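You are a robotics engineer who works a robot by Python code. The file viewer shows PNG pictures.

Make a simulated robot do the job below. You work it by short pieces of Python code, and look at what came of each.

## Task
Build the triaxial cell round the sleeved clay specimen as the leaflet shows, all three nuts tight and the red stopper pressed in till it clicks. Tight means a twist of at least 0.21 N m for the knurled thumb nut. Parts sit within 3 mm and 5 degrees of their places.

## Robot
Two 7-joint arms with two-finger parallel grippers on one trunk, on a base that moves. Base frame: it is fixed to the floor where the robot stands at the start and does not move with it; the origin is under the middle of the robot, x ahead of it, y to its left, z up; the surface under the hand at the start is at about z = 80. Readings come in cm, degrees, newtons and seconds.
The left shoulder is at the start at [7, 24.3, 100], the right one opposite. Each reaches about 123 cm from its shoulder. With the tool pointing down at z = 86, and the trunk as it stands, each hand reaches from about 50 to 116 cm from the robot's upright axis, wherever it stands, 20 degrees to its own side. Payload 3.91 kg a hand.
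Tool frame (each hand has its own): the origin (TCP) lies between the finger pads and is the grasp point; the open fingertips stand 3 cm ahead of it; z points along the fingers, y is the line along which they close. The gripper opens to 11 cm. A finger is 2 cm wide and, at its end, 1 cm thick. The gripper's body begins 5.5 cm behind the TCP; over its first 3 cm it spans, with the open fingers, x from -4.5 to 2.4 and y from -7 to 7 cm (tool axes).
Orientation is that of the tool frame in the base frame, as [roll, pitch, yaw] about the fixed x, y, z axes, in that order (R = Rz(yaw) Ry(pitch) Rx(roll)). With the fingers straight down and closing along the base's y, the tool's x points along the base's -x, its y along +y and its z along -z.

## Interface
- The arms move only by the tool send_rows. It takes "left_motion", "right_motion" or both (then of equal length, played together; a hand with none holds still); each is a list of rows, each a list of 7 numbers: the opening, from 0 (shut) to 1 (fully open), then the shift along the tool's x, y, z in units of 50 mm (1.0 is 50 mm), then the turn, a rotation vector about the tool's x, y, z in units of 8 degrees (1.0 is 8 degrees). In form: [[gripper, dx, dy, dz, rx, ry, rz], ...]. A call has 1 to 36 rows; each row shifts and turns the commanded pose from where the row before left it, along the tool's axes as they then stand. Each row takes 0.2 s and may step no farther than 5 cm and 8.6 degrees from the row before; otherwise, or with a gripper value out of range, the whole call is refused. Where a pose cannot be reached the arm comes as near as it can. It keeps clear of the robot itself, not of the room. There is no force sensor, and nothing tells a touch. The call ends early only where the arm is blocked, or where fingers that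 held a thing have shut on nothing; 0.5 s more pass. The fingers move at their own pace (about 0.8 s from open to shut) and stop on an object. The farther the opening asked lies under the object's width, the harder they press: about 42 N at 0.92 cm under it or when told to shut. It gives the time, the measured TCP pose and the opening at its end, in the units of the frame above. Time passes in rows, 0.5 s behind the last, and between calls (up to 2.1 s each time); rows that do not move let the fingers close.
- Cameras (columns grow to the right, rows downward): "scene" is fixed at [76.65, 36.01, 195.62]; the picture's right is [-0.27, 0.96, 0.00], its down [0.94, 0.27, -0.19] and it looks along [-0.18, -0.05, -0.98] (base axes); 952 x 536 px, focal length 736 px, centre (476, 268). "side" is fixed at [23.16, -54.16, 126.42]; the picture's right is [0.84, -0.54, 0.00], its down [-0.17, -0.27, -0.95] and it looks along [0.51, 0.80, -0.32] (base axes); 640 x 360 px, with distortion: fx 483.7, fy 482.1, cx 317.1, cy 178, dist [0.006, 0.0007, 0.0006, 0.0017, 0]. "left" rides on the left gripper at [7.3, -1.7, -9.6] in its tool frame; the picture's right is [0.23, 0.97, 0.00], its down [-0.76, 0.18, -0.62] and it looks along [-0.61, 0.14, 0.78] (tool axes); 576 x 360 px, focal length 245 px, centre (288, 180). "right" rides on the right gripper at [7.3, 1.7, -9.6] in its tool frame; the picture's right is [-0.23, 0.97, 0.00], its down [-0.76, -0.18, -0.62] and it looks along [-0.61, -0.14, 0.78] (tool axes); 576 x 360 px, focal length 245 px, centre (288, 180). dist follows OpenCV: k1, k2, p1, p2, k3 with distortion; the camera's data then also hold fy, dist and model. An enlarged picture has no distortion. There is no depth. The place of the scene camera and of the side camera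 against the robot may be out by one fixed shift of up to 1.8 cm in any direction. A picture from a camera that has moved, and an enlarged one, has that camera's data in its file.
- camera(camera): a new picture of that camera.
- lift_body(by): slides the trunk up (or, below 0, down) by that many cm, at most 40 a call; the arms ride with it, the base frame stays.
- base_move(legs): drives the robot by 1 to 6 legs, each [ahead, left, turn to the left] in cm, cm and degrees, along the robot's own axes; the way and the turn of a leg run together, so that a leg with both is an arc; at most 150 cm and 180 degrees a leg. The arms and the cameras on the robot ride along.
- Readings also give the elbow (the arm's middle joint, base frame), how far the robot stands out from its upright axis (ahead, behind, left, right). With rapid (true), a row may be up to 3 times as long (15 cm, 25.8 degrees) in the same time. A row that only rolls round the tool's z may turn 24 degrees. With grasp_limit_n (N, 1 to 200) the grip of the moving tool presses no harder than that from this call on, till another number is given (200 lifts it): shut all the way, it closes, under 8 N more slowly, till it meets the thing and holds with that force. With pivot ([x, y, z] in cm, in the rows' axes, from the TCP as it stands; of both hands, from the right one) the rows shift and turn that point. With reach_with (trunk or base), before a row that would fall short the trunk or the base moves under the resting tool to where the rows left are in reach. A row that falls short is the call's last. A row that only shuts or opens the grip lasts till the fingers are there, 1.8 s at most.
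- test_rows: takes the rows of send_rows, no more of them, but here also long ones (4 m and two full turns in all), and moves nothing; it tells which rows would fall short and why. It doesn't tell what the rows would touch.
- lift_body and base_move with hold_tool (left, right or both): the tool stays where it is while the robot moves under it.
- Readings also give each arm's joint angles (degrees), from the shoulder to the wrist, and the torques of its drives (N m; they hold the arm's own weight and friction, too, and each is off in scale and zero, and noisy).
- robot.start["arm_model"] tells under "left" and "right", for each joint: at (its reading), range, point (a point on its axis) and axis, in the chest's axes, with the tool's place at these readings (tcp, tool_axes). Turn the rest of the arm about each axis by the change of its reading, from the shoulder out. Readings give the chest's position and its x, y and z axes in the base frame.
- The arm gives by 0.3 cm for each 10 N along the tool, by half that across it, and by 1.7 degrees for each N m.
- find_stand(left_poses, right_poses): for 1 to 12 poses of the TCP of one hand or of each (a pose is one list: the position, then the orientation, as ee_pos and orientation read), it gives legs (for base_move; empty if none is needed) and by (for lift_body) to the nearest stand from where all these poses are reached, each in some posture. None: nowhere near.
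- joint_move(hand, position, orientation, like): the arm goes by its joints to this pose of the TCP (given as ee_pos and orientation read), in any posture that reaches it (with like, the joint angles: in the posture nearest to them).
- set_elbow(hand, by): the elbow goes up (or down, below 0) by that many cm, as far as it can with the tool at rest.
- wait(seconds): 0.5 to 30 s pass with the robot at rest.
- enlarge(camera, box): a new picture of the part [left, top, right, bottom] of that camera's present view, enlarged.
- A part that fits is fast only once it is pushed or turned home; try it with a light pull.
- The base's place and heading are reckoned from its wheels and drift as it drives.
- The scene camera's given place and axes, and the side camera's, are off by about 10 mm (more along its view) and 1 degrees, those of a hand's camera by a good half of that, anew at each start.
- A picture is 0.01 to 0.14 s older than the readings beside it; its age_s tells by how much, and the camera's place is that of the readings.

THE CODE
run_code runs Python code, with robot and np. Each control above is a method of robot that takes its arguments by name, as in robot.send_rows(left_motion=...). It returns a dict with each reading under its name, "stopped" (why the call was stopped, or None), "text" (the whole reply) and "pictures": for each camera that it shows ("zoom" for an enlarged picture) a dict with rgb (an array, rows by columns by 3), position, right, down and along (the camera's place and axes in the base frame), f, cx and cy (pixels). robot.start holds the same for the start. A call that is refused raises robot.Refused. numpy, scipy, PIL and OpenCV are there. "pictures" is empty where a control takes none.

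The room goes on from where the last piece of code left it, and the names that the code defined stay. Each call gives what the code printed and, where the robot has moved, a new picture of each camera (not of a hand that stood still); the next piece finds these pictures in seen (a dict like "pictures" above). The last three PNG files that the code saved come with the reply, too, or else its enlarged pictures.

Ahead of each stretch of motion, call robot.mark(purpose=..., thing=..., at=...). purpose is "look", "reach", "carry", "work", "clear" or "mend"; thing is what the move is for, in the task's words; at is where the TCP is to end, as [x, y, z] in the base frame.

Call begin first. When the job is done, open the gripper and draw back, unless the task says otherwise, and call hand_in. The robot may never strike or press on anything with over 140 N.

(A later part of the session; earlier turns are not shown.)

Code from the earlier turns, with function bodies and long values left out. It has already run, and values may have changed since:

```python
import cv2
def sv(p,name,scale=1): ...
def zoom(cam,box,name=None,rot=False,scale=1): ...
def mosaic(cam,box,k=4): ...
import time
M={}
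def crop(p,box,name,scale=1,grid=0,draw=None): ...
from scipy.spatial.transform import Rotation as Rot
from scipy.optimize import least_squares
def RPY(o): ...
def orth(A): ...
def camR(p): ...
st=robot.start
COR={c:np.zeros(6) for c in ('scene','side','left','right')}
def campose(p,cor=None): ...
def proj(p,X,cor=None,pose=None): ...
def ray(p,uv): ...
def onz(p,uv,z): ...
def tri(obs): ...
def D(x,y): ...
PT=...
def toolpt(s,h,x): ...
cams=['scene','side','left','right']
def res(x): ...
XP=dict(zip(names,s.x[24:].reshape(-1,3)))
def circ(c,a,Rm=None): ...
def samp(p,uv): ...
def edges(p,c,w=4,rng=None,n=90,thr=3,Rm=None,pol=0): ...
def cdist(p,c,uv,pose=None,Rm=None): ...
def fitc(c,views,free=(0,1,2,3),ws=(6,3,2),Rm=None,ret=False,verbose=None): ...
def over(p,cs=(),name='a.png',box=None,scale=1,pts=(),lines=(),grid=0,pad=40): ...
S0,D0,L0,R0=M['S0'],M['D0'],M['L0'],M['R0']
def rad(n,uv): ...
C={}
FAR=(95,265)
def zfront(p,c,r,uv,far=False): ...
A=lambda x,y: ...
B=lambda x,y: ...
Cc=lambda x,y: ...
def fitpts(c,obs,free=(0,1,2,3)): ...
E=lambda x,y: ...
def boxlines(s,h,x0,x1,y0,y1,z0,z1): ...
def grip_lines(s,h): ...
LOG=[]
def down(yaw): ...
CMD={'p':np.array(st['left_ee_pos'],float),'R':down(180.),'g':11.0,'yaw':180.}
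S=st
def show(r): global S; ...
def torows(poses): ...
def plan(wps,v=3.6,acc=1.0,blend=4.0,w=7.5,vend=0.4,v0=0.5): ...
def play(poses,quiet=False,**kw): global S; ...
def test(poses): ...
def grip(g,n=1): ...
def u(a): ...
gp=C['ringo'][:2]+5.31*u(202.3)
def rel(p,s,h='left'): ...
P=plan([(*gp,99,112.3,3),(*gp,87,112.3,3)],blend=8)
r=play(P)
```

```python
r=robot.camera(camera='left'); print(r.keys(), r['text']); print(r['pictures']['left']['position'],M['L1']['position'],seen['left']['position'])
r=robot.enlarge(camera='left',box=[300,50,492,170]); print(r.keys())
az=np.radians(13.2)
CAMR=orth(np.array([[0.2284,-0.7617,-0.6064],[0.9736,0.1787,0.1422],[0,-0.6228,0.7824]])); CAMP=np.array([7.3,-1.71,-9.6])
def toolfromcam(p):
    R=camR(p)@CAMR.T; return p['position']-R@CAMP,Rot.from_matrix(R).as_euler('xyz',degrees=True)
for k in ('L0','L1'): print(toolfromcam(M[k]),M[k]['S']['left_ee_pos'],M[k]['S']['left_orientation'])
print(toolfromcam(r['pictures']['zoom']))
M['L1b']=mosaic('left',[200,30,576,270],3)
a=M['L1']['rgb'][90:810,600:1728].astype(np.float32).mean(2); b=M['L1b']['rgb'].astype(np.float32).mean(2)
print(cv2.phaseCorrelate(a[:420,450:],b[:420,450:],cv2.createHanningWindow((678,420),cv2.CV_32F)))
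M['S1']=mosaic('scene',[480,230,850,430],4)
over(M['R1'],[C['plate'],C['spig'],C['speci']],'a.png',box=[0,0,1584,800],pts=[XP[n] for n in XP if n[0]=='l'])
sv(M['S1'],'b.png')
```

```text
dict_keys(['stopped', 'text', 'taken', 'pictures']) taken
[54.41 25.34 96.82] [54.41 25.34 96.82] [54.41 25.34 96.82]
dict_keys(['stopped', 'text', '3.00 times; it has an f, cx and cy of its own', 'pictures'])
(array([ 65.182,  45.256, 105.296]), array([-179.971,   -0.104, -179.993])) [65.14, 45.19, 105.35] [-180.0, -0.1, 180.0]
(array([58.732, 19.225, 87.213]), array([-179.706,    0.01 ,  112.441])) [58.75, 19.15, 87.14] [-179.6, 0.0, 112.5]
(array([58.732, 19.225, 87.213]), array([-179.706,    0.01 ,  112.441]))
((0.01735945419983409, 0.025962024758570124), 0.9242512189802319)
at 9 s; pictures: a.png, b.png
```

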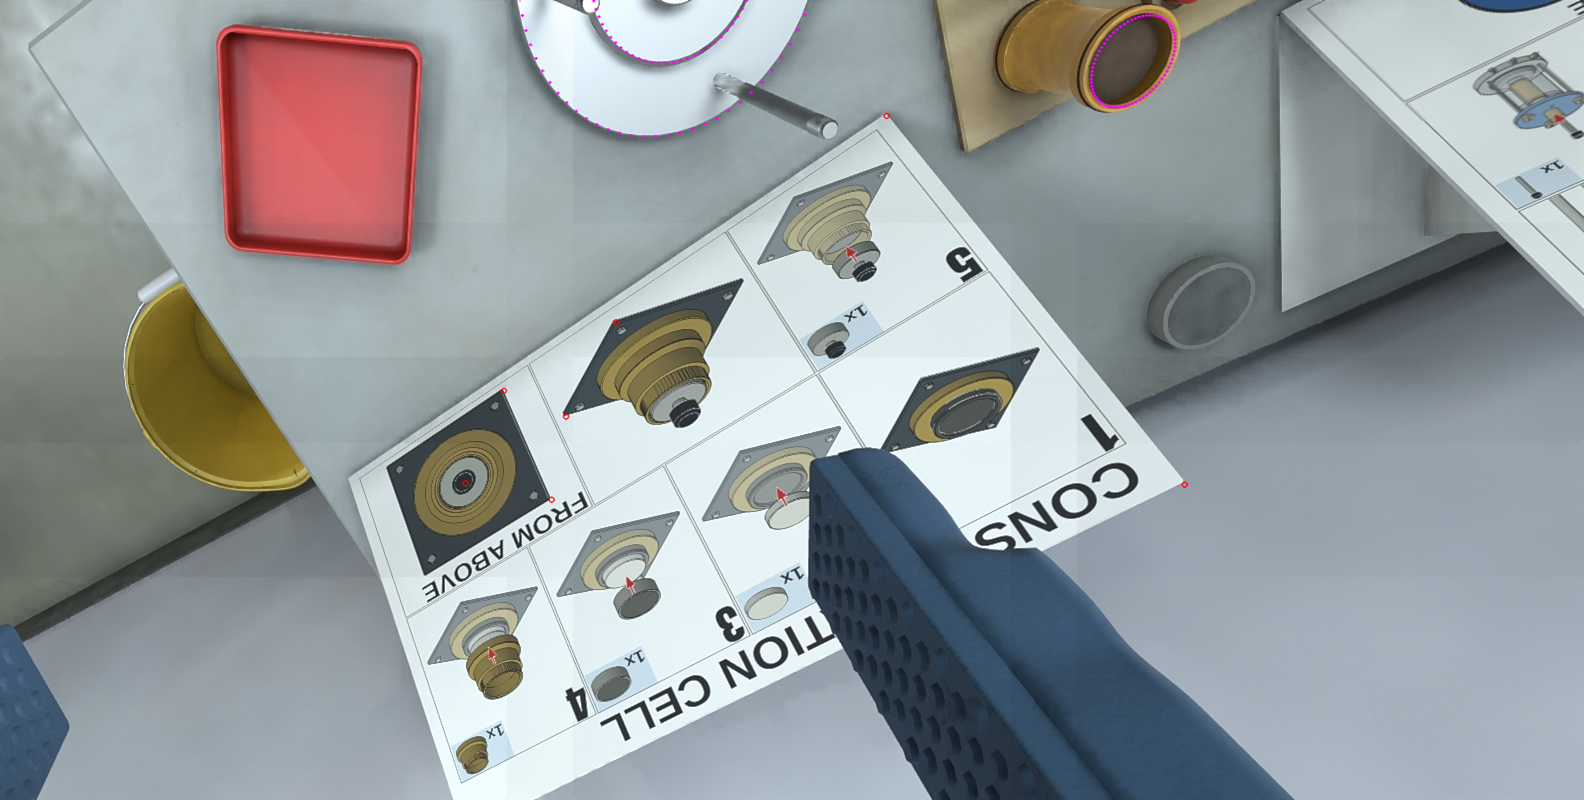

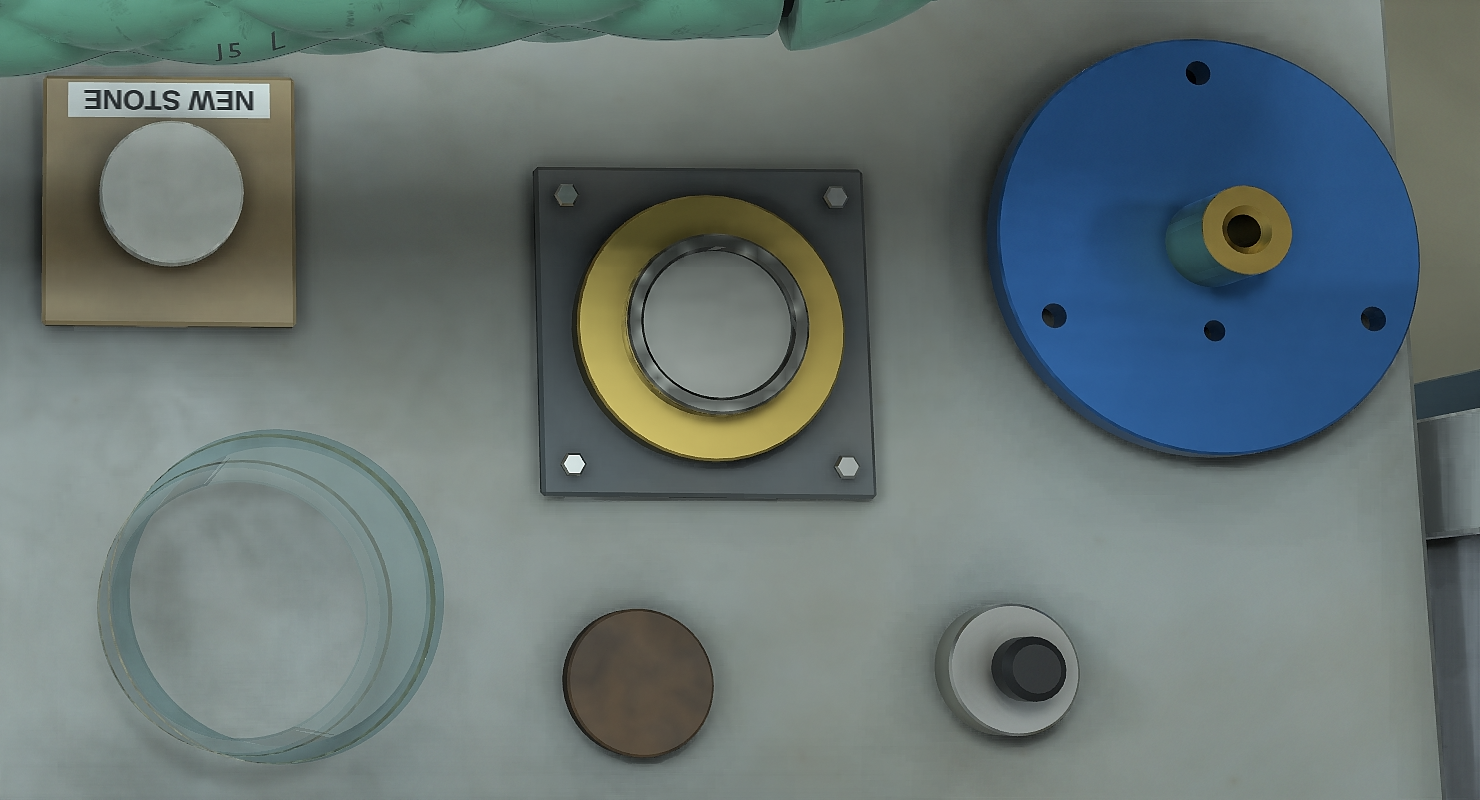

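```python
class G:
    def __init__(s): s.v={}; s.f=[]
    def var(s,n,x): s.v[n]=np.array(x,float)
    def add(s,tag,ks,fn,rob=None): s.f.append((tag,ks,fn,rob))
    def solve(s,it=6):
        idx={};n=0
        for k,x in s.v.items(): idx[k]=np.arange(n,n+len(x)); n+=len(x)
        for _ in range(it):
            H=np.eye(n)*1e-4; b=np.zeros(n)
            for tag,ks,fn,rob in s.f:
                a=[s.v[k].copy() for k in ks]; r=np.atleast_1d(fn(*a)); J=[]
                for x in a:
                    for i in range(len(x)):
                        x[i]+=1e-4; J.append((np.atleast_1d(fn(*a))-r)/1e-4); x[i]-=1e-4
                J=np.array(J).T; w=np.ones(len(r)) if rob is None else 1/(1+(r/rob)**2)
                I=np.concatenate([idx[k] for k in ks]); H[np.ix_(I,I)]+=J.T@(w[:,None]*J); b[I]+=J.T@(w*r)
            dx=-np.linalg.solve(H,b)
            for k in s.v: s.v[k]+=dx[idx[k]]
        sd=np.sqrt(np.diag(np.linalg.inv(H))); s.sd={k:sd[idx[k]] for k in s.v}
    def res(s,pre):
        for tag,ks,fn,rob in s.f:
            if tag.startswith(pre):
                r=np.atleast_1d(fn(*[s.v[k] for k in ks])); print(tag,r.round(2) if len(r)<7 else round(float(np.median(np.abs(r))),2),end='; ')
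        print()
def pose2(p,c,d):
    if '_R' not in p: p['_R']=camR(p)
    R=p['_R']; return p['position']+R@c[:3]+d[:3],Rot.from_rotvec(np.radians(d[3:])).as_matrix()@R@Rot.from_rotvec(np.radians(c[3:])).as_matrix()
NEAR=(-80,80)
CO=[] # circle observations (name, view, range, polarity)
def co(n,*vs):
    for v in vs:
        v=(v,) if isinstance(v,str) else v
        CO.append((n,v[0],v[1] if len(v)>1 else None,v[2] if len(v)>2 else 0))
co('nut1','S0','D0');co('nut2','S0','D0');co('nut3','S0','D0','L0','L1');co('capd','S0','D0','L0')
co('nut1o',('S0',FAR),('D0',FAR));co('nut2o',('S0',FAR),('D0',FAR));co('nut3o',('S0',FAR),('D0',FAR),('L0',FAR),('L1',FAR))
co('stB',('S0',FAR,1),('D0',FAR,1),('L0',FAR,1),('L1',FAR,1)); co('stA',('S0',FAR,1),('D0',FAR,1))
co('ringo',('S0',FAR,1),('D0',FAR,1),('L0',FAR,1),('L1',FAR,1)); co('ringi',('S0',NEAR,-1),('D0',NEAR,-1),('L0',(-60,60),-1),('L1',(-50,50),-1))
co('ped',('S0',None,-1),('D0',FAR)); co('plate',('S0',None,-1),('D0',FAR),('R0',None,-1),('R1',None,-1)); co('spig',('S0',None,-1),('D0',FAR),('R0',None,-1),('R1',None,-1))
co('speci',('S0',None,1),('D0',None,1),('L0',None,1),('R1',None,1))
co('bush','S0',('D0',FAR)); co('h1',('S0',None,1),('D0',None,1)); co('vent',('S0',None,1),('D0',None,1)); co('h3',('S1',None,1),('D0',None,1)); co('h2',('S1',None,1))
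co('ram','S0',('D0',FAR)); co('stop','S0',('D0',FAR),'L1')
co('rodA',('S0',None,-1),('D0',FAR),'R0'); co('rodB',('S0',None,-1),('D0',FAR)); co('rodC',('S0',None,-1),('R1',None,-1))
for n,uv in (('l2k',(885,115)),('l2t',(1184.5,484.5)),('l2c',(464,482)),('l2a',(503,389.5)),('l2b',(551,499)),('l2e',(564,416))): PT[n]['R1']=uv
PT['bolt2']['S1']=(574.5,464); PT['nut3']['L1']=(1326,692); PT['post']['L1']=(1304,599)
def lineedge(p,a,b,w=6,n=40,pol=0):
    a=np.array(a,float);b=np.array(b,float); t=(b-a)/np.linalg.norm(b-a); nn=np.array([t[1],-t[0]])
    uv=a+np.linspace(0,1,n)[:,None]*(b-a); s=np.arange(-w,w+.01,.25); q=uv[:,None]+s[None,:,None]*nn
    dv=samp(p,q+.5*nn)-samp(p,q-.5*nn); g=np.linalg.norm(dv,axis=-1) if pol==0 else pol*dv.sum(-1)
    return q[np.arange(n),g.argmax(1)]
VL=[lineedge(D0,D(*a),D(*b)) for a,b in (((209,5),(224,130)),((158,5),(179,155)),((246,310),(270,530)),((291,770),(327,1060)),((250,760),(287,1060)))]
def vres(p,e,c):
    P,R=pose2(p,c,np.zeros(6)); d=np.stack([(e[:,0]-p['cx'])/p['f'],(e[:,1]-p['cy'])/p['f'],np.ones(len(e))],-1)@R.T
    a=np.arctan2(d[:,1],d[:,0]); return (a-np.median(a))*p['f']
TIP=[] # (view, hand view that gives the tool, hand, tool point, pixel, sigma)
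for x,y,uv in ((1,-5.5,(560,324)),(-1,-5.5,(561,417)),(1,5.5,(1114,443)),(-1,5.5,(1077,517))): TIP.append(('L0','L0','left',(x,y,3),uv,2))
for x,y,uv in ((1,-5.5,(548,466)),(-1,-5.5,(592,544)),(1,5.5,(1147,344)),(-1,5.5,(1146,440))): TIP.append(('R0','R0','right',(x,y,3),uv,2))
TIP+=[('D0','L0','left',(0,-6,3),D(552,405),3),('D0','L0','left',(0,6,3),D(486,376.5),3),('D0','R0','right',(0,-6,3),D(1541,501),3),('D0','R0','right',(0,6,3),D(1282,437),3)]
MIR=np.diag([1,-1,1.]); 
def toolpose(p,d=None):
    if d is None: d=p.get('d',np.zeros(6))
    cr,cp=(CAMR,CAMP) if p['cam']=='left' else (MIR@CAMR@np.diag([-1,1,1.]),MIR@CAMP)
    R=Rot.from_rotvec(np.radians(d[3:])).as_matrix()@camR(p)@cr.T
    return p['position']+d[:3]-R@cp,R
EXTRA=[]
def BA(w=3,verbose=True):
    g=G(); g.var('zero',np.zeros(6)); g.add('z',['zero'],lambda d:d*1e4)
    for c in cams:
        g.var(c,COR[c]); sg=np.array([1.5,1.5,2,1,1,1] if c in('scene','side') else [.5,.5,.7,.6,.6,.6]); g.add('prior',[c],lambda x,sg=sg:x/sg)
    def vk(k):
        if k[0] in 'LR':
            if 'd'+k not in g.v: g.var('d'+k,M[k].get('d',np.zeros(6))); g.add('dv'+k,['d'+k],lambda d:d/np.array([.05]*3+[.07]*3))
            return [M[k]['cam'],'d'+k]
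        return [M[k]['cam'],'zero']
    for n in PT:
        g.var('p'+n,XP[n] if n in XP else tri([(M[k],v) for k,v in PT[n].items()]))
        for k,uv in PT[n].items(): g.add('pt '+n+k,vk(k)+['p'+n],lambda c,d,X,k=k,uv=uv:(proj(M[k],X,pose=pose2(M[k],c,d))-uv)/1.0,1.5)
    for n,k,rng,pol in CO:
        if 'c'+n not in g.v: g.var('c'+n,C[n]); g.add('cp',['c'+n],lambda x,x0=C[n].copy():(x-x0)/1.)
        e=edges(M[k],C[n],w,rng,n=48,pol=pol)
        if len(e)>5: g.add('ce '+n+k,vk(k)+['c'+n],lambda c,d,x,k=k,e=e:cdist(M[k],x,e,pose=pose2(M[k],c,d))/1.0,.6)
    for e in VL: g.add('vl',['side'],lambda c,e=e:vres(D0,e,c)/1.0,.7)
    for k,hk,h,X,uv,sg in TIP:
        def f(c,d,k=k,hk=hk,X=X,uv=uv,sg=sg):
            P,R=toolpose(M[hk],d); return (proj(M[k],P+R@np.array(X),pose=pose2(M[k],c,d if k==hk else np.zeros(6)))-uv)/sg
        g.add('tip '+k,[M[k]['cam'],vk(hk)[1]],f)
    for a,b in (('nut1','nut2'),('nut1','nut3'),('rodA','rodB'),('rodA','rodC'),('h1','h2'),('h1','h3'),('h1','vent')): g.add('eqz '+a+b,['c'+a,'c'+b],lambda x,y:(x[2]-y[2])/.02)
    for a,b in (('nut1','nut1o'),('nut2','nut2o'),('nut3','nut3o'),('ringo','ringi'),('ped','spig'),('plate','spig')): g.add('eqc '+a+b,['c'+a,'c'+b],lambda x,y:(x[:2]-y[:2])/.015)
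    for a,b in (('rodA','spig'),('rodB','spig'),('rodC','spig'),('h1','bush'),('h2','bush'),('h3','bush')): g.add('eqr '+a,['c'+a,'c'+b],lambda x,y:(np.hypot(*(x[:2]-y[:2]))-6.8)/.015)
    for fn in EXTRA: fn(g,vk)
    g.solve(4)
    for c in cams: COR[c]=g.v[c].copy()
    for k in g.v:
        if k[0]=='d': M[k[1:]]['d']=g.v[k].copy()
        elif k[0]=='c': C[k[1:]]=g.v[k].copy()
        elif k[0]=='p': XP[k[1:]]=g.v[k].copy()
    if verbose:
        for k in g.v:
            if k[0]!='p' and k!='zero': print(k,g.v[k],g.sd[k] if k in cams else '')
        for t in ('ce','vl','tip','eq'): g.res(t)
    return g
t=time.time(); BA(9,False); BA(4,False); g=BA(2); print(time.time()-t)
```

```text
scene [-0.218  0.86  -0.27  -0.403 -0.622 -0.613] [0.069 0.073 0.071 0.033 0.033 0.061]
side [0.838 1.061 1.033 0.547 0.171 0.085] [0.09  0.061 0.064 0.032 0.059 0.028]
left [ 0.298  0.212 -0.363 -0.119  0.499  0.067] [0.028 0.029 0.039 0.075 0.074 0.069]
right [ 0.357 -0.315  0.787  0.232  0.24  -0.267] [0.025 0.024 0.036 0.061 0.071 0.069]
dR0 [-0.068  0.012 -0.025 -0.004  0.014  0.034] 
dL0 [-0.011 -0.107  0.035 -0.045  0.017 -0.04 ] 
dL1 [ 0.031  0.061 -0.017  0.013 -0.022  0.038] 
dR1 [ 0.047  0.034  0.008  0.032  0.005 -0.026] 
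cnut1 [60.762  9.228 82.414  0.437] 
cnut2 [65.669 10.637 82.419  0.44 ] 
cnut3 [76.923 19.481 82.405  0.429] 
ccapd [76.209 14.179 83.636  0.647] 
cnut1o [60.766  9.232 82.426  1.373] 
cnut2o [65.67  10.642 82.424  1.374] 
cnut3o [76.928 19.488 82.416  1.372] 
cstB [71.995 27.034 82.584  1.882] 
cstA [70.122 12.161 81.591  1.883] 
cringo [63.932 21.362 82.203  5.694] 
cringi [63.93  21.364 82.217  4.93 ] 
cped [73.99  -4.453 85.841  1.799] 
cplate [73.993 -4.458 82.236  8.4  ] 
cspig [73.988 -4.458 83.637  4.552] 
cspeci [82.808 16.601 91.072  1.95 ] 
cbush [47.797 75.978 85.288  1.691] 
ch1 [52.252 70.847 81.691  0.477] 
cvent [51.062 76.922 81.688  0.407] 
ch3 [41.246 74.116 81.693  0.477] 
ch2 [48.862 82.703 81.697  0.48 ] 
cram [79.611 29.117 92.609  1.03 ] 
cstop [81.355 23.47  83.822  0.697] 
crodA [ 73.668 -11.257 102.889   0.3  ] 
crodB [ 68.981   0.161 102.883   0.294] 
crodC [ 80.272  -1.862 102.877   0.297] 
ce nut1S0 0.24; ce nut1D0 0.25; ce nut2S0 0.23; ce nut2D0 0.29; ce nut3S0 0.47; ce nut3D0 0.26; ce nut3L0 0.24; ce nut3L1 0.27; ce capdS0 0.22; ce capdD0 0.23; ce capdL0 0.12; ce nut1oS0 0.02; ce nut1oD0 0.24; ce nut2oS0 0.23; ce nut2oD0 0.24; ce nut3oS0 0.22; ce nut3oD0 0.23; ce nut3oL0 0.25; ce nut3oL1 0.25; ce stBS0 0.23; ce stBD0 0.25; ce stBL0 0.23; ce stBL1 0.2; ce stAS0 0.23; ce stAD0 0.22; ce ringoS0 0.22; ce ringoD0 0.23; ce ringoL0 0.03; ce ringoL1 0.13; ce ringiS0 0.21; ce ringiD0 0.2; ce ringiL0 0.24; ce ringiL1 0.22; ce pedS0 0.24; ce pedD0 0.26; ce plateS0 0.07; ce plateD0 0.28; ce plateR0 0.03; ce plateR1 0.22; ce spigS0 0.22; ce spigD0 0.24; ce spigR0 0.13; ce spigR1 0.23; ce speciS0 0.05; ce speciD0 0.33; ce speciL0 0.25; ce speciR1 0.24; ce bushS0 0.25; ce bushD0 0.19; ce h1S0 0.13; ce h1D0 0.23; ce ventS0 0.2; ce ventD0 0.24; ce h3S1 0.24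; ce h3D0 0.24; ce h2S1 0.18; ce ramS0 0.51; ce ramD0 0.53; ce stopS0 0.15; ce stopD0 0.22; ce stopL1 0.19; ce rodAS0 0.19; ce rodAD0 0.24; ce rodAR0 0.19; ce rodBS0 0.22; ce rodBD0 0.2; ce rodCS0 0.24; ce rodCR1 0.25; 
vl 0.21; vl 0.35; vl 0.46; vl 0.22; vl 0.2; 
tip L0 [ 0.62 -0.05]; tip L0 [0.98 0.47]; tip L0 [ 0.06 -0.31]; tip L0 [-1.19  0.51]; tip R0 [-0.14 -0.42]; tip R0 [1.31 0.75]; tip R0 [-1.22 -0.92]; tip R0 [-1.19  1.18]; tip D0 [-0.49 -0.23]; tip D0 [ 0.41 -0.36]; tip D0 [-1.28 -1.16]; tip D0 [-0.44 -0.82]; 
eqz nut1nut2 [-0.25]; eqz nut1nut3 [0.44]; eqz rodArodB [0.35]; eqz rodArodC [0.61]; eqz h1h2 [-0.29]; eqz h1h3 [-0.1]; eqz h1vent [0.16]; eqc nut1nut1o [-0.25 -0.3 ]; eqc nut2nut2o [-0.06 -0.34]; eqc nut3nut3o [-0.32 -0.46]; eqc ringoringi [ 0.15 -0.09]; eqc pedspig [0.15 0.31]; eqc platespig [0.34 0.01]; eqr rodA [0.42]; eqr rodB [0.81]; eqr rodC [-0.04]; eqr h1 [-0.35]; eqr h2 [0.6]; eqr h3 [0.69]; 
1.6261146068572998
at 9 s; pictures: none, as the robot has not moved
```

```python
C['ram']=fitc([79.69,29.26,92.62,.9],[(S0,),(D0,FAR)],verbose='ram',ws=(2,1.5))
print(fitc(C['ringo']-[0,0,.35,0],[(D0,NEAR,1)],free=(2,),verbose='ringb',ws=(3,2)))
def locate(p,obs,ws=(10,4,2),verbose=True):
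    """fit the hand camera's own offset from fixed rims: obs = (circle, range, polarity)"""
    d=np.zeros(6); p['d']=d; c=COR[p['cam']]
    for w in ws:
        E=[(o[0],edges(p,o[0],w,o[1] if len(o)>1 else None,n=60,pol=o[2] if len(o)>2 else 0)) for o in obs]
        f=lambda d:np.concatenate([cdist(p,x,e,pose=pose2(p,c,d)) for x,e in E if len(e)]+[np.repeat(d/np.array([.06]*3+[.07]*3)/4,16)])
        d=least_squares(f,d,loss='cauchy',f_scale=.6 if w<5 else 1.5).x; p['d']=d
    P,R=toolpose(p)
    if verbose: print('d',d,[(len(e),round(float(np.median(np.abs(cdist(p,x,e)))),2) if len(e) else None) for x,e in E],'\n tool',P,Rot.from_matrix(R).as_euler('xyz',degrees=True),'tool-cmd',P-CMD['p'],np.degrees(Rot.from_matrix(R@CMD['R'].T).as_rotvec()))
    return P,R
P,R=toolpose(M['L1']); off=P-CMD['p']; print(P,off)
gp=C['ringo'][:2]+5.29*u(202.4)
tg=np.r_[gp,84.72]-off
play(plan([(*tg,112.3,2.2)],v=1.0))
p=mosaic('left',[200,30,576,270],3); M['L2']=p; p['S']=S
P,R=locate(p,[(C['ringo'],FAR,1),(C['ringi'],(-50,50),-1),(C['stB'],FAR,1)])
over(p,[C['ringo'],C['ringi'],C['stB']],'a.png',box=[0,0,1128,720])
```

```text
ram [79.694 29.247 92.619  0.9  ] [(90, 0.19), (87, 0.24)]
ringb [63.932 21.362 81.845  5.694] [(87, 0.24)]
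[63.932 21.362 81.845  5.694]
[58.771 19.291 87.196] [-0.153 -0.105  0.196]
t 10.4 stopped None pos [58.95, 19.41, 84.6] ori [-180.0, 0.1, 112.5] w 2.21
   meas-cmd [-0.244 -0.041  0.076] [-0.092 -0.038  0.2  ] q [62.2, 52.2, -88.8, 121.6, 64.0, -81.3, 3.8] tq [33.34, 11.03, 15.83, 8.14, -0.03, -0.05, -0.23] elbow [38.99, 64.7, 113.22] chest [1.3, 0.1, 129.85] [-0.06, 0.14, 0.1]
d [ 0.016 -0.014 -0.181 -0.075  0.07  -0.02 ] [(44, 0.24), (60, 0.24), (60, 0.24)] 
 tool [58.987 19.335 84.699] [-179.879   -0.046  112.495] tool-cmd [-0.207 -0.117  0.176] [-0.003  0.129  0.195]
at 10 s; pictures: scene, left, side, a.png
```

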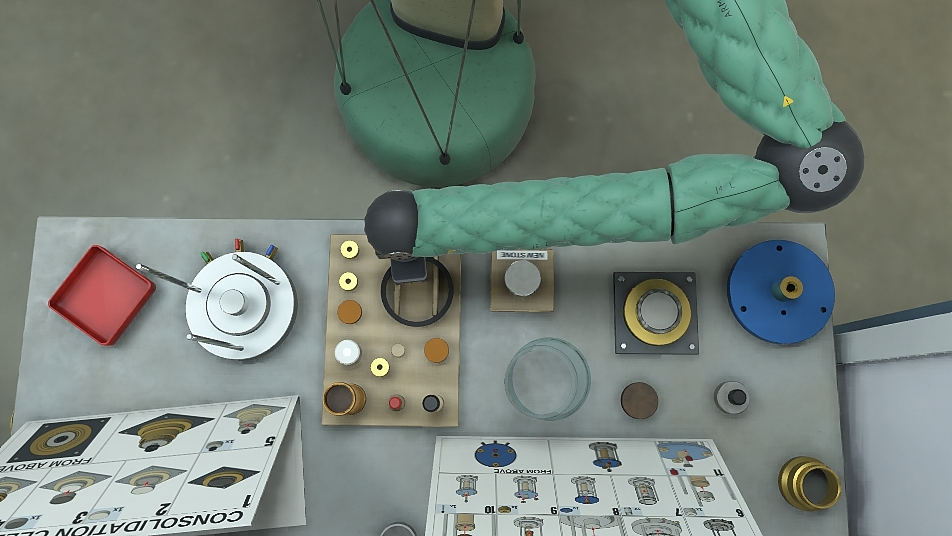

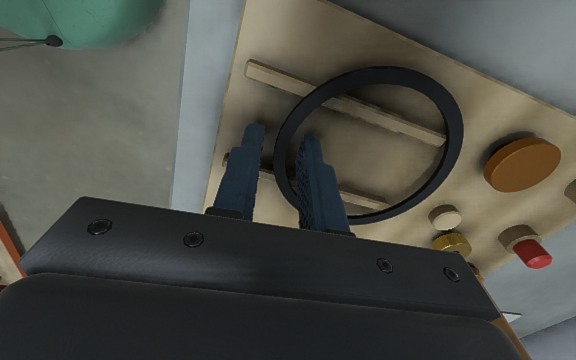

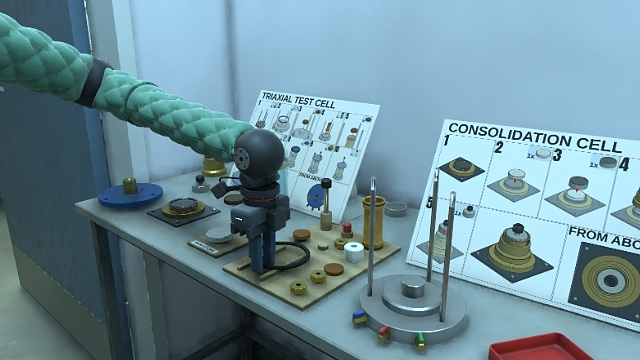

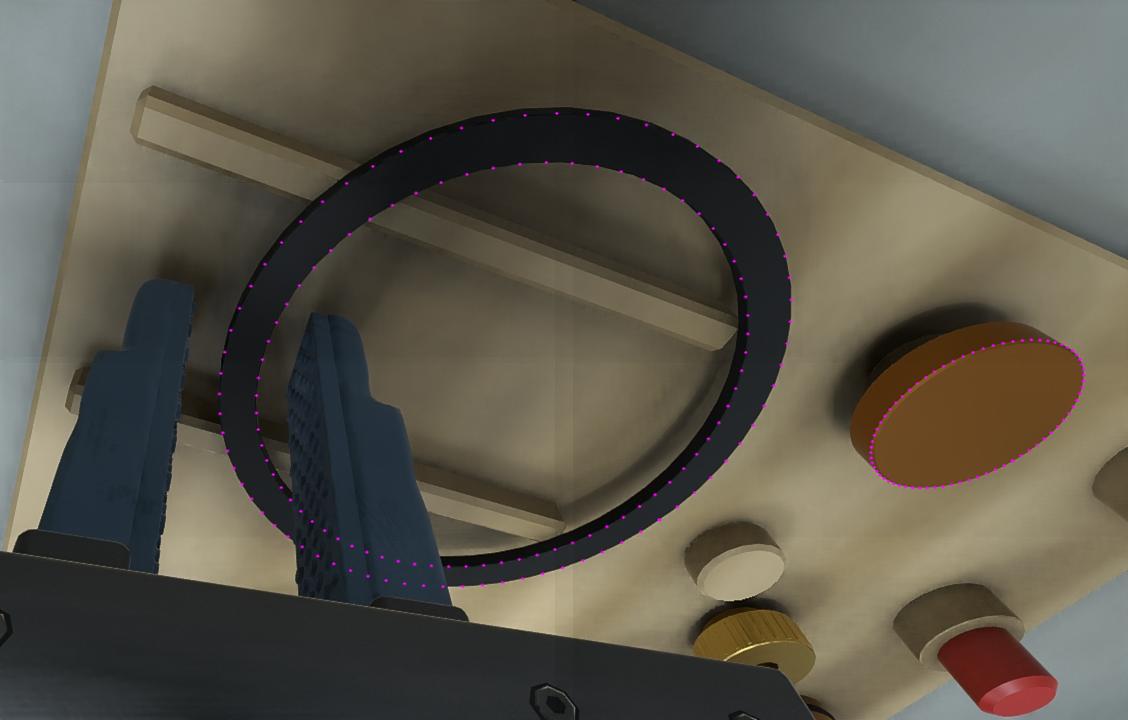

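```python
play(grip(0),grasp_limit_n=25)
CC=C['spig'][:2].copy()
dp=CC+5.29*u(202.4)
assert 0.4<S['left_width']<1.2
robot.mark(purpose="carry",thing="sealing ring",at=[float(dp[0]),float(dp[1]),86.75])
p0=CMD['p']
Pz=plan([(p0[0],p0[1],90,112.3,0),(p0[0]+1.5,p0[1]-5,108,112.3,0),(dp[0]+.2,dp[1]+.1,108,112.3,0)],blend=[4,9]); test(Pz)
play(Pz)
r=robot.set_elbow(hand='left',by=20); show(r)
p=mosaic('left',[200,30,576,270],3); M['L3']=p; p['S']=S
M['D3']=mosaic('side',[335,110,475,350],5)
M['S3']=mosaic('scene',[110,220,310,370],5)
sv(p,'a.png'); sv(M['D3'],'b.png'); sv(M['S3'],'c.png')
```

```text
t 11.4 stopped None pos [58.99, 19.37, 84.61] ori [-179.7, 0.1, 112.5] w 0.69
   meas-cmd [-0.204 -0.081  0.086] [-0.207  0.239  0.2  ] q [62.2, 52.1, -88.7, 121.5, 64.2, -81.3, 3.6] tq [34.1, 11.07, 16.16, 7.83, -0.13, -0.35, -0.11] elbow [38.92, 64.71, 113.17] chest [1.28, 0.09, 129.85] [-0.06, 0.14, 0.1]
16 rows: every row is in reach
t 15.4 stopped None pos [69.29, -6.83, 108.11] ori [-179.7, 0.0, 112.5] w 0.68
   meas-cmd [-0.007 -0.456  0.11 ] [-0.114  0.277  0.2  ] q [80.1, 23.1, -80.5, 106.4, 82.4, -97.6, 14.6] tq [47.88, 1.51, 19.33, 3.83, 0.04, -0.08, -0.34] elbow [57.3, 42.11, 121.44] chest [1.41, -0.24, 129.79] [-0.06, 0.14, 0.1]
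t 17.3 stopped None pos [69.24, -6.78, 108.09] ori [-179.7, 0.0, 112.5] w 0.68
   meas-cmd [-0.057 -0.406  0.09 ] [-0.114  0.277  0.2  ] q [104.2, 21.3, -108.7, 106.5, 98.9, -73.4, 14.3] tq [47.55, 1.84, 18.76, -2.85, -0.08, -0.31, -0.4] elbow [57.42, 40.3, 141.36] chest [1.38, -0.25, 129.88] [-0.06, 0.14, 0.1]
at 17 s; pictures: scene, left, side, a.png, b.png, c.png
```

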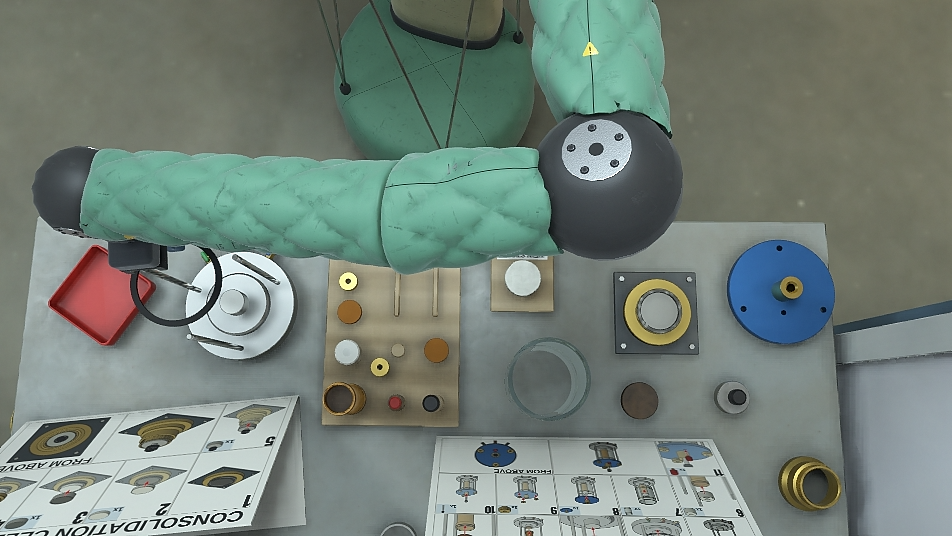

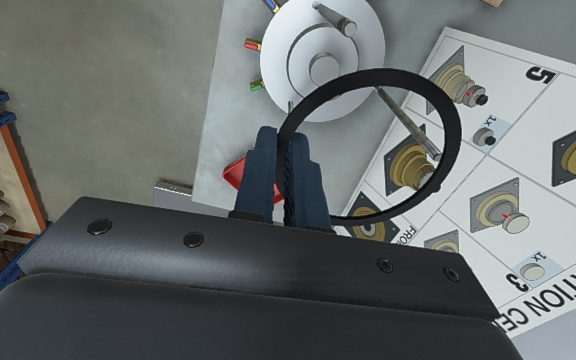

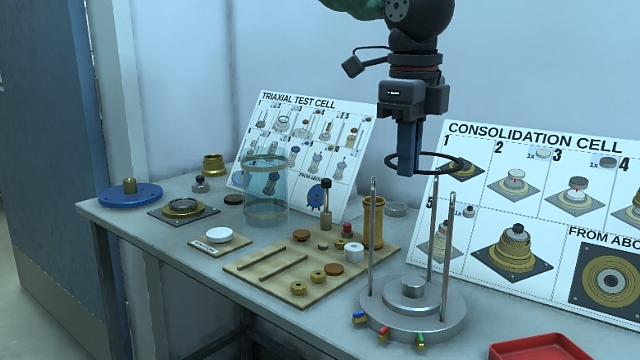

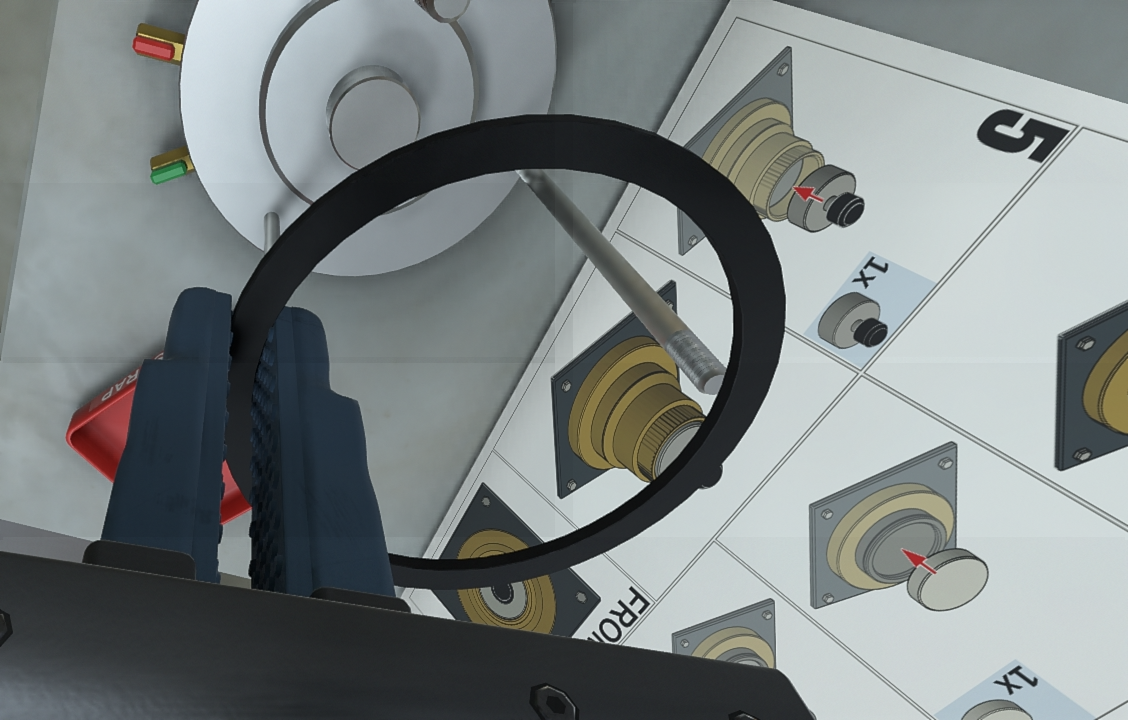

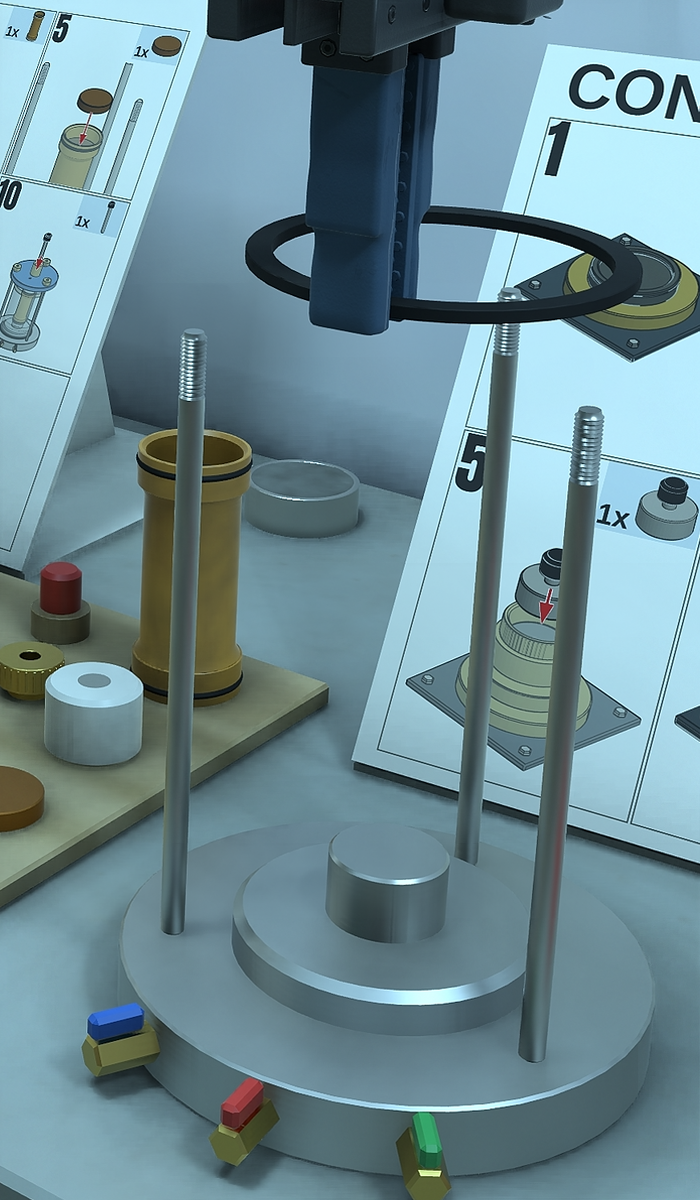

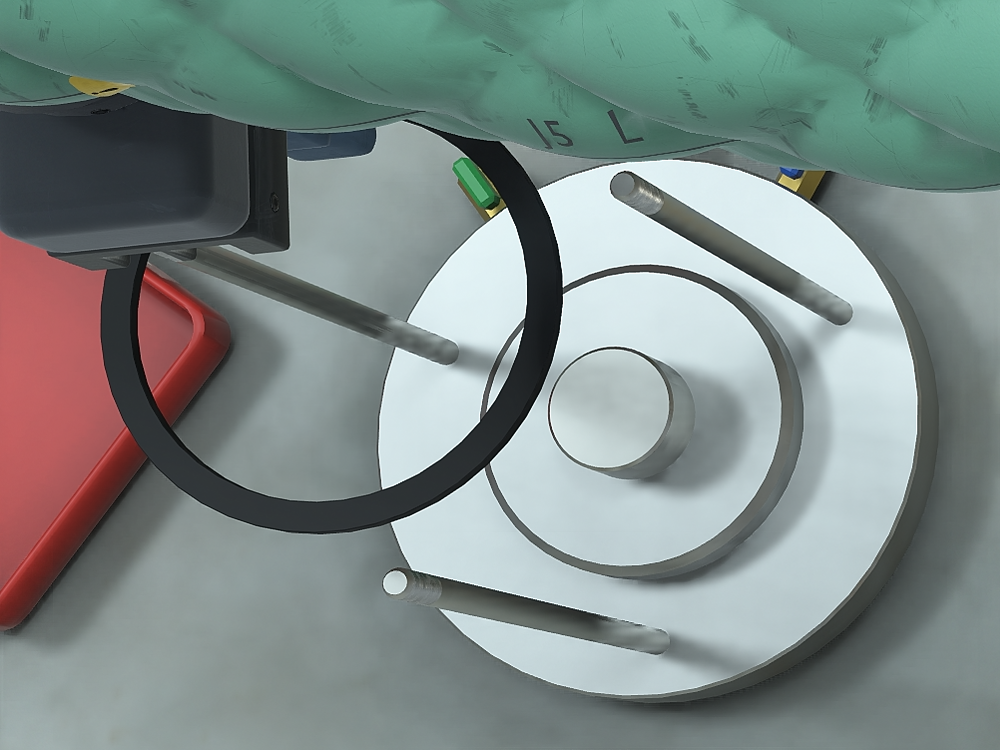

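```python
def bodyc(x,dz,r,dxy=(0,0)):
    Rm=Rot.from_rotvec(np.radians([x[3],x[4],0])).as_matrix()
    if len(x)>5: dxy=Rot.from_euler('z',x[5],degrees=True).apply([*dxy,0])[:2]
    return np.r_[x[:3]+Rm@np.array([dxy[0],dxy[1],dz]),r],Rm
def fitb(x,obs,free=(0,1,2,3,4),ws=(12,6,3,2),tag='body',prior=None):
    """obs: (view,dz,r,range,pol[,dxy])"""
    x=np.array(x,float); free=list(free); x0=x.copy()
    for w in ws:
        E=[]
        for o in obs:
            c,Rm=bodyc(x,o[1],o[2],*o[5:6]); E.append(edges(o[0],c,w,o[3],n=60,Rm=Rm,pol=o[4]))
        def rs(xx):
            out=[]
            for o,e in zip(obs,E):
                c,Rm=bodyc(xx,o[1],o[2],*o[5:6]); out.append(cdist(o[0],c,e,Rm=Rm) if len(e) else np.zeros(0))
            return out
        def f(v):
            xx=x.copy(); xx[free]=v; return np.concatenate(rs(xx)+([np.repeat((xx-x0)/np.array(prior)/4,16)] if prior is not None else []))
        x[free]=least_squares(f,x[free],loss='cauchy',f_scale=.6 if w<5 else 1.5).x
    if tag: print(tag,x,[(len(r),round(float(np.median(np.abs(r))),2) if len(r) else None) for r in rs(x)])
    return x
p=M['L3']
BASEOBS=[(C['plate'],FAR,0),(C['ped'],None,-1),(C['spig'],None,-1),(C['rodC'],None,0)]
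P,R=locate(p,BASEOBS,ws=(4,3,2))
x0=np.r_[P+R@[0,5.3,2.49],0,0]
def ringobs(v): return [(v,0,5.694,FAR,1),(v,0,4.93,(-50,50),-1)]
xf=fitb(x0,ringobs(M['S3'])+ringobs(M['D3']))
xh=fitb(x0,ringobs(p)+[(p,-.36,4.93,(130,230),-1),(p,-.36,5.694,(-15,15),1)])
print(CC, R.T@(xf[:3]-P), R.T@(xh[:3]-P))
over(p,[o[0] for o in BASEOBS]+[bodyc(xf,0,5.694),bodyc(xf,0,4.93)],'a.png',box=[0,0,1128,720])
```

```text
d [ 0.044  0.045  0.052 -0.025  0.007  0.022] [(47, 0.22), (47, 0.23), (33, 0.22), (37, 0.24)] 
 tool [ 69.241  -6.647 108.138] [-179.798    0.013  112.538] tool-cmd [-0.056 -0.273  0.138] [-0.088  0.182  0.238]
body [ 74.166  -4.738 105.704  -0.067   0.144] [(29, 0.24), (59, 0.24), (45, 0.25), (40, 0.21)]
body [ 74.186  -4.745 105.645  -0.126  -0.034] [(43, 0.25), (60, 0.26), (58, 0.24), (60, 0.22)]
[73.988 -4.458] [-0.124  5.289  2.416] [-0.138  5.306  2.474]
at 17 s; pictures: a.png
```

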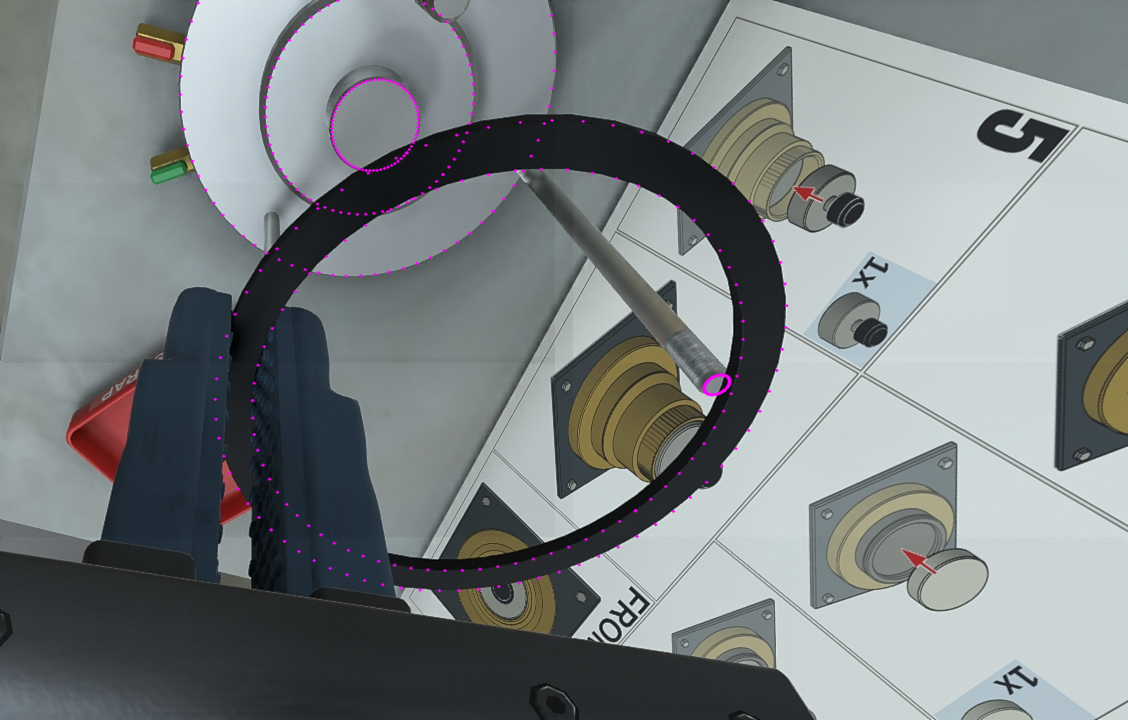

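```python
d=CC-(xf[:2]+xh[:2])/2; q=CMD['p'][:2]+d
Pz=plan([(*q,106,112.3,0),(*q,88.3,112.3,0)],v=2.5,acc=.6,blend=1); test(Pz); play(Pz)
def look(k,lbox=(200,30,576,270),dbox=(345,230,475,350),sbox=(150,240,310,365),lk=3):
    out=[]
    for c,n,b,kk in (('left','L',lbox,lk),('side','D',dbox,5),('scene','S',sbox,5)):
        if b is None: out.append(None); continue
        M[n+str(k)]=mosaic(c,b,kk); M[n+str(k)]['S']=S; out.append(M[n+str(k)])
    return out
l,dd,ss=look(4,dbox=(320,130,480,350))
sv(l,'a.png'); sv(dd,'b.png'); sv(ss,'c.png')
```

```text
11 rows: every row is in reach
t 20.0 stopped None pos [69.01, -6.19, 88.43] ori [-179.7, 0.0, 112.5] w 0.68
   meas-cmd [-0.098 -0.1    0.13 ] [-0.114  0.277  0.2  ] q [92.2, 18.4, -116.8, 101.9, 86.1, -63.8, 16.6] tq [49.94, 2.17, 17.6, 0.89, -0.04, -0.31, -0.28] elbow [59.25, 38.06, 130.33] chest [1.4, -0.25, 129.89] [-0.06, 0.14, 0.1]
at 20 s; pictures: scene, left, side, a.png, b.png, c.png
```

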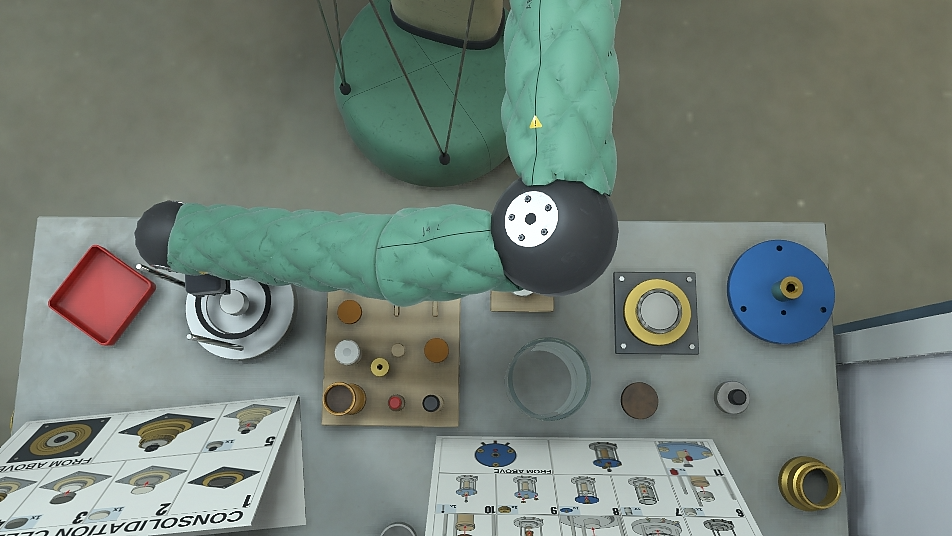

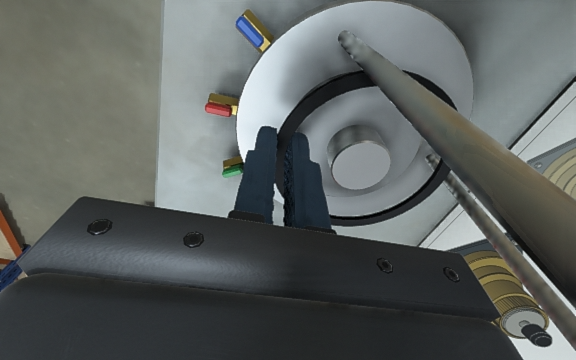

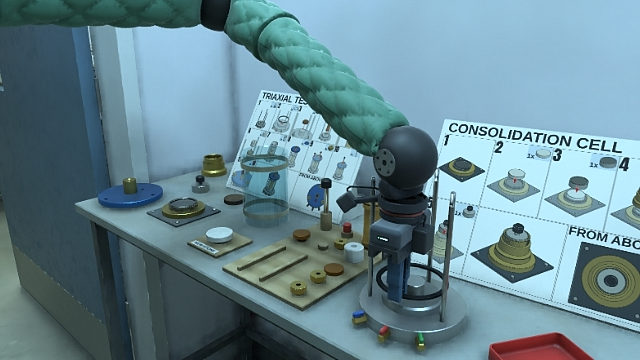

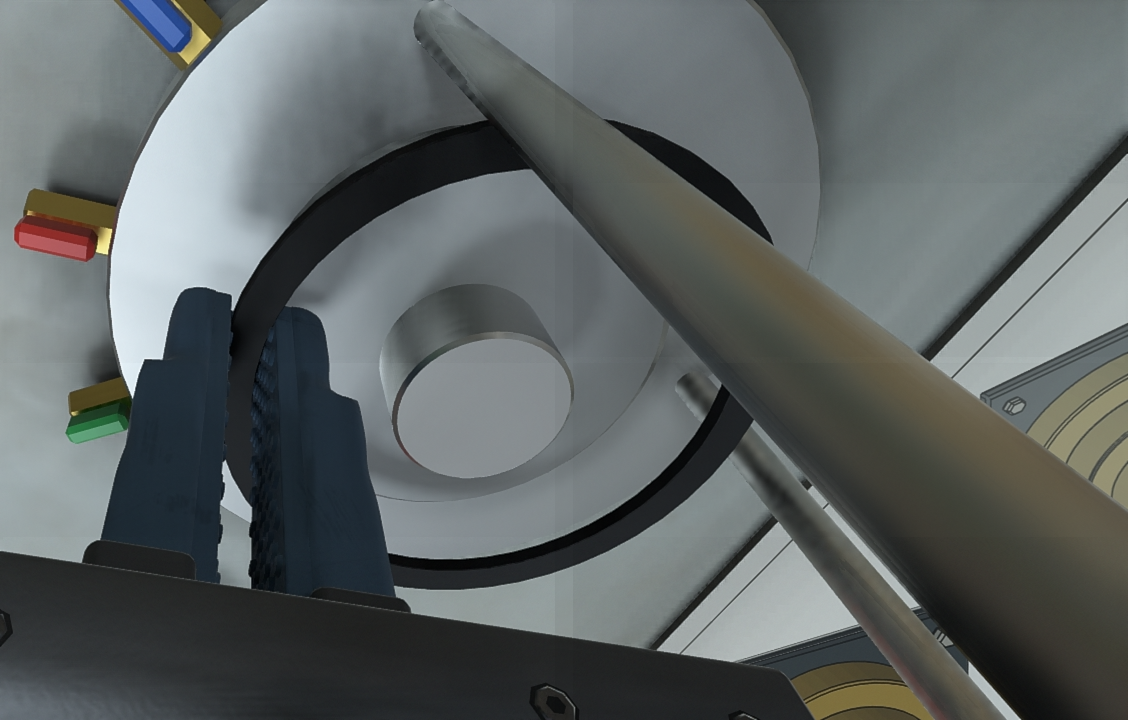

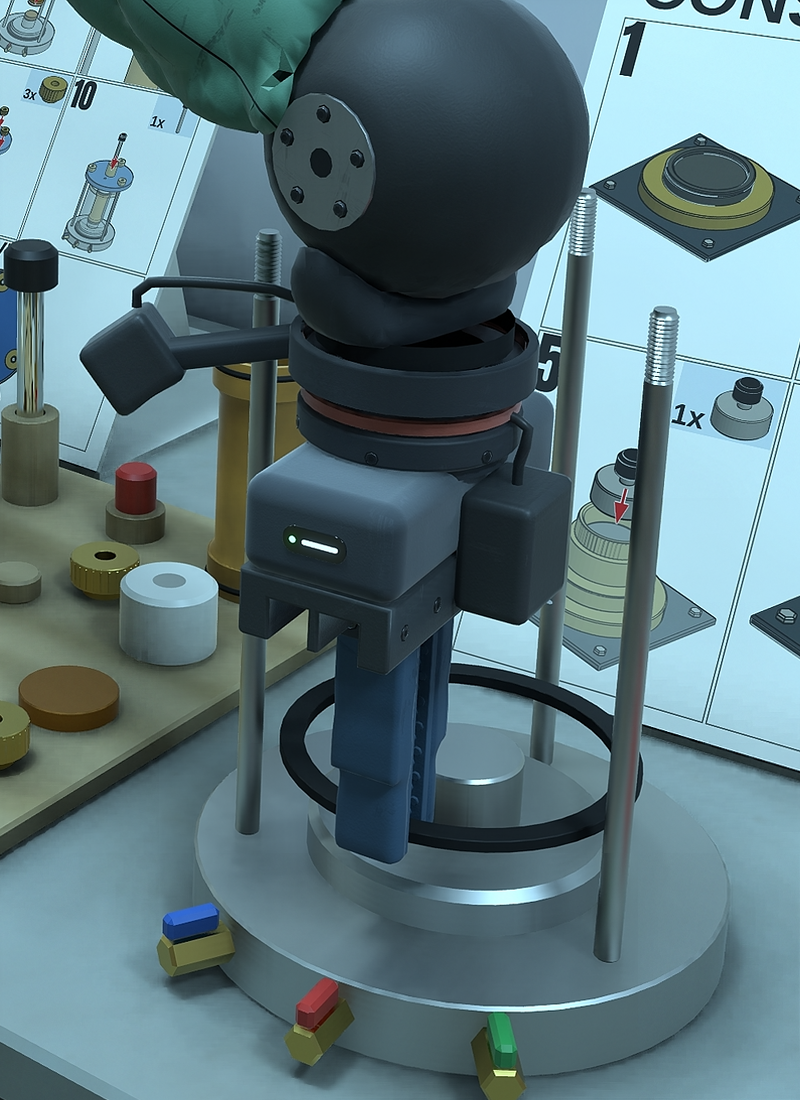

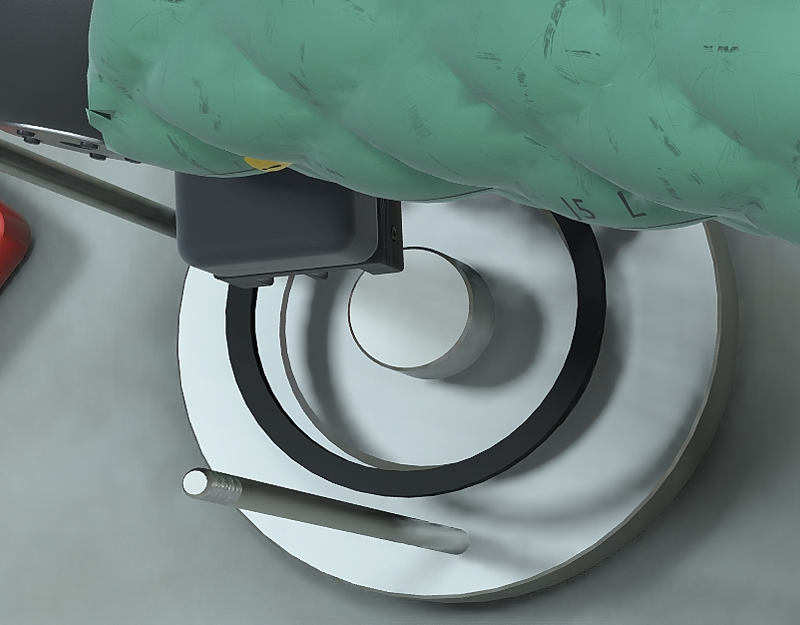

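```python
P,R=locate(l,[(C['plate'],None,-1),(C['ped'],None,-1),(C['spig'],FAR,-1)],ws=(6,3,2))
x0=np.r_[P+R@[-.13,5.3,2.45],0,0]
xf=fitb(x0,ringobs(ss)+ringobs(dd))
xh=fitb(x0,ringobs(l)+[(l,-.36,4.93,(130,230),-1),(l,-.36,5.694,(-15,15),1)])
print(CC, R.T@(xf[:3]-P), R.T@(xh[:3]-P))
```

```text
d [ 0.076  0.035 -0.013  0.009 -0.024  0.014] [(23, 0.26), (60, 0.25), (23, 0.26)] 
 tool [69.003 -6.178 88.426] [-179.751    0.046  112.493] tool-cmd [-0.105 -0.088  0.126] [-0.138  0.213  0.193]
body [73.927 -4.285 85.963 -0.082  0.207] [(27, 0.01), (59, 0.25), (41, 0.24), (42, 0.22)]
body [73.944 -4.277 85.944 -0.201  0.125] [(37, 0.26), (45, 0.25), (58, 0.23), (59, 0.24)]
[73.988 -4.458] [-0.132  5.284  2.441] [-0.132  5.303  2.459]
at 20 s; pictures: none, as the robot has not moved
```

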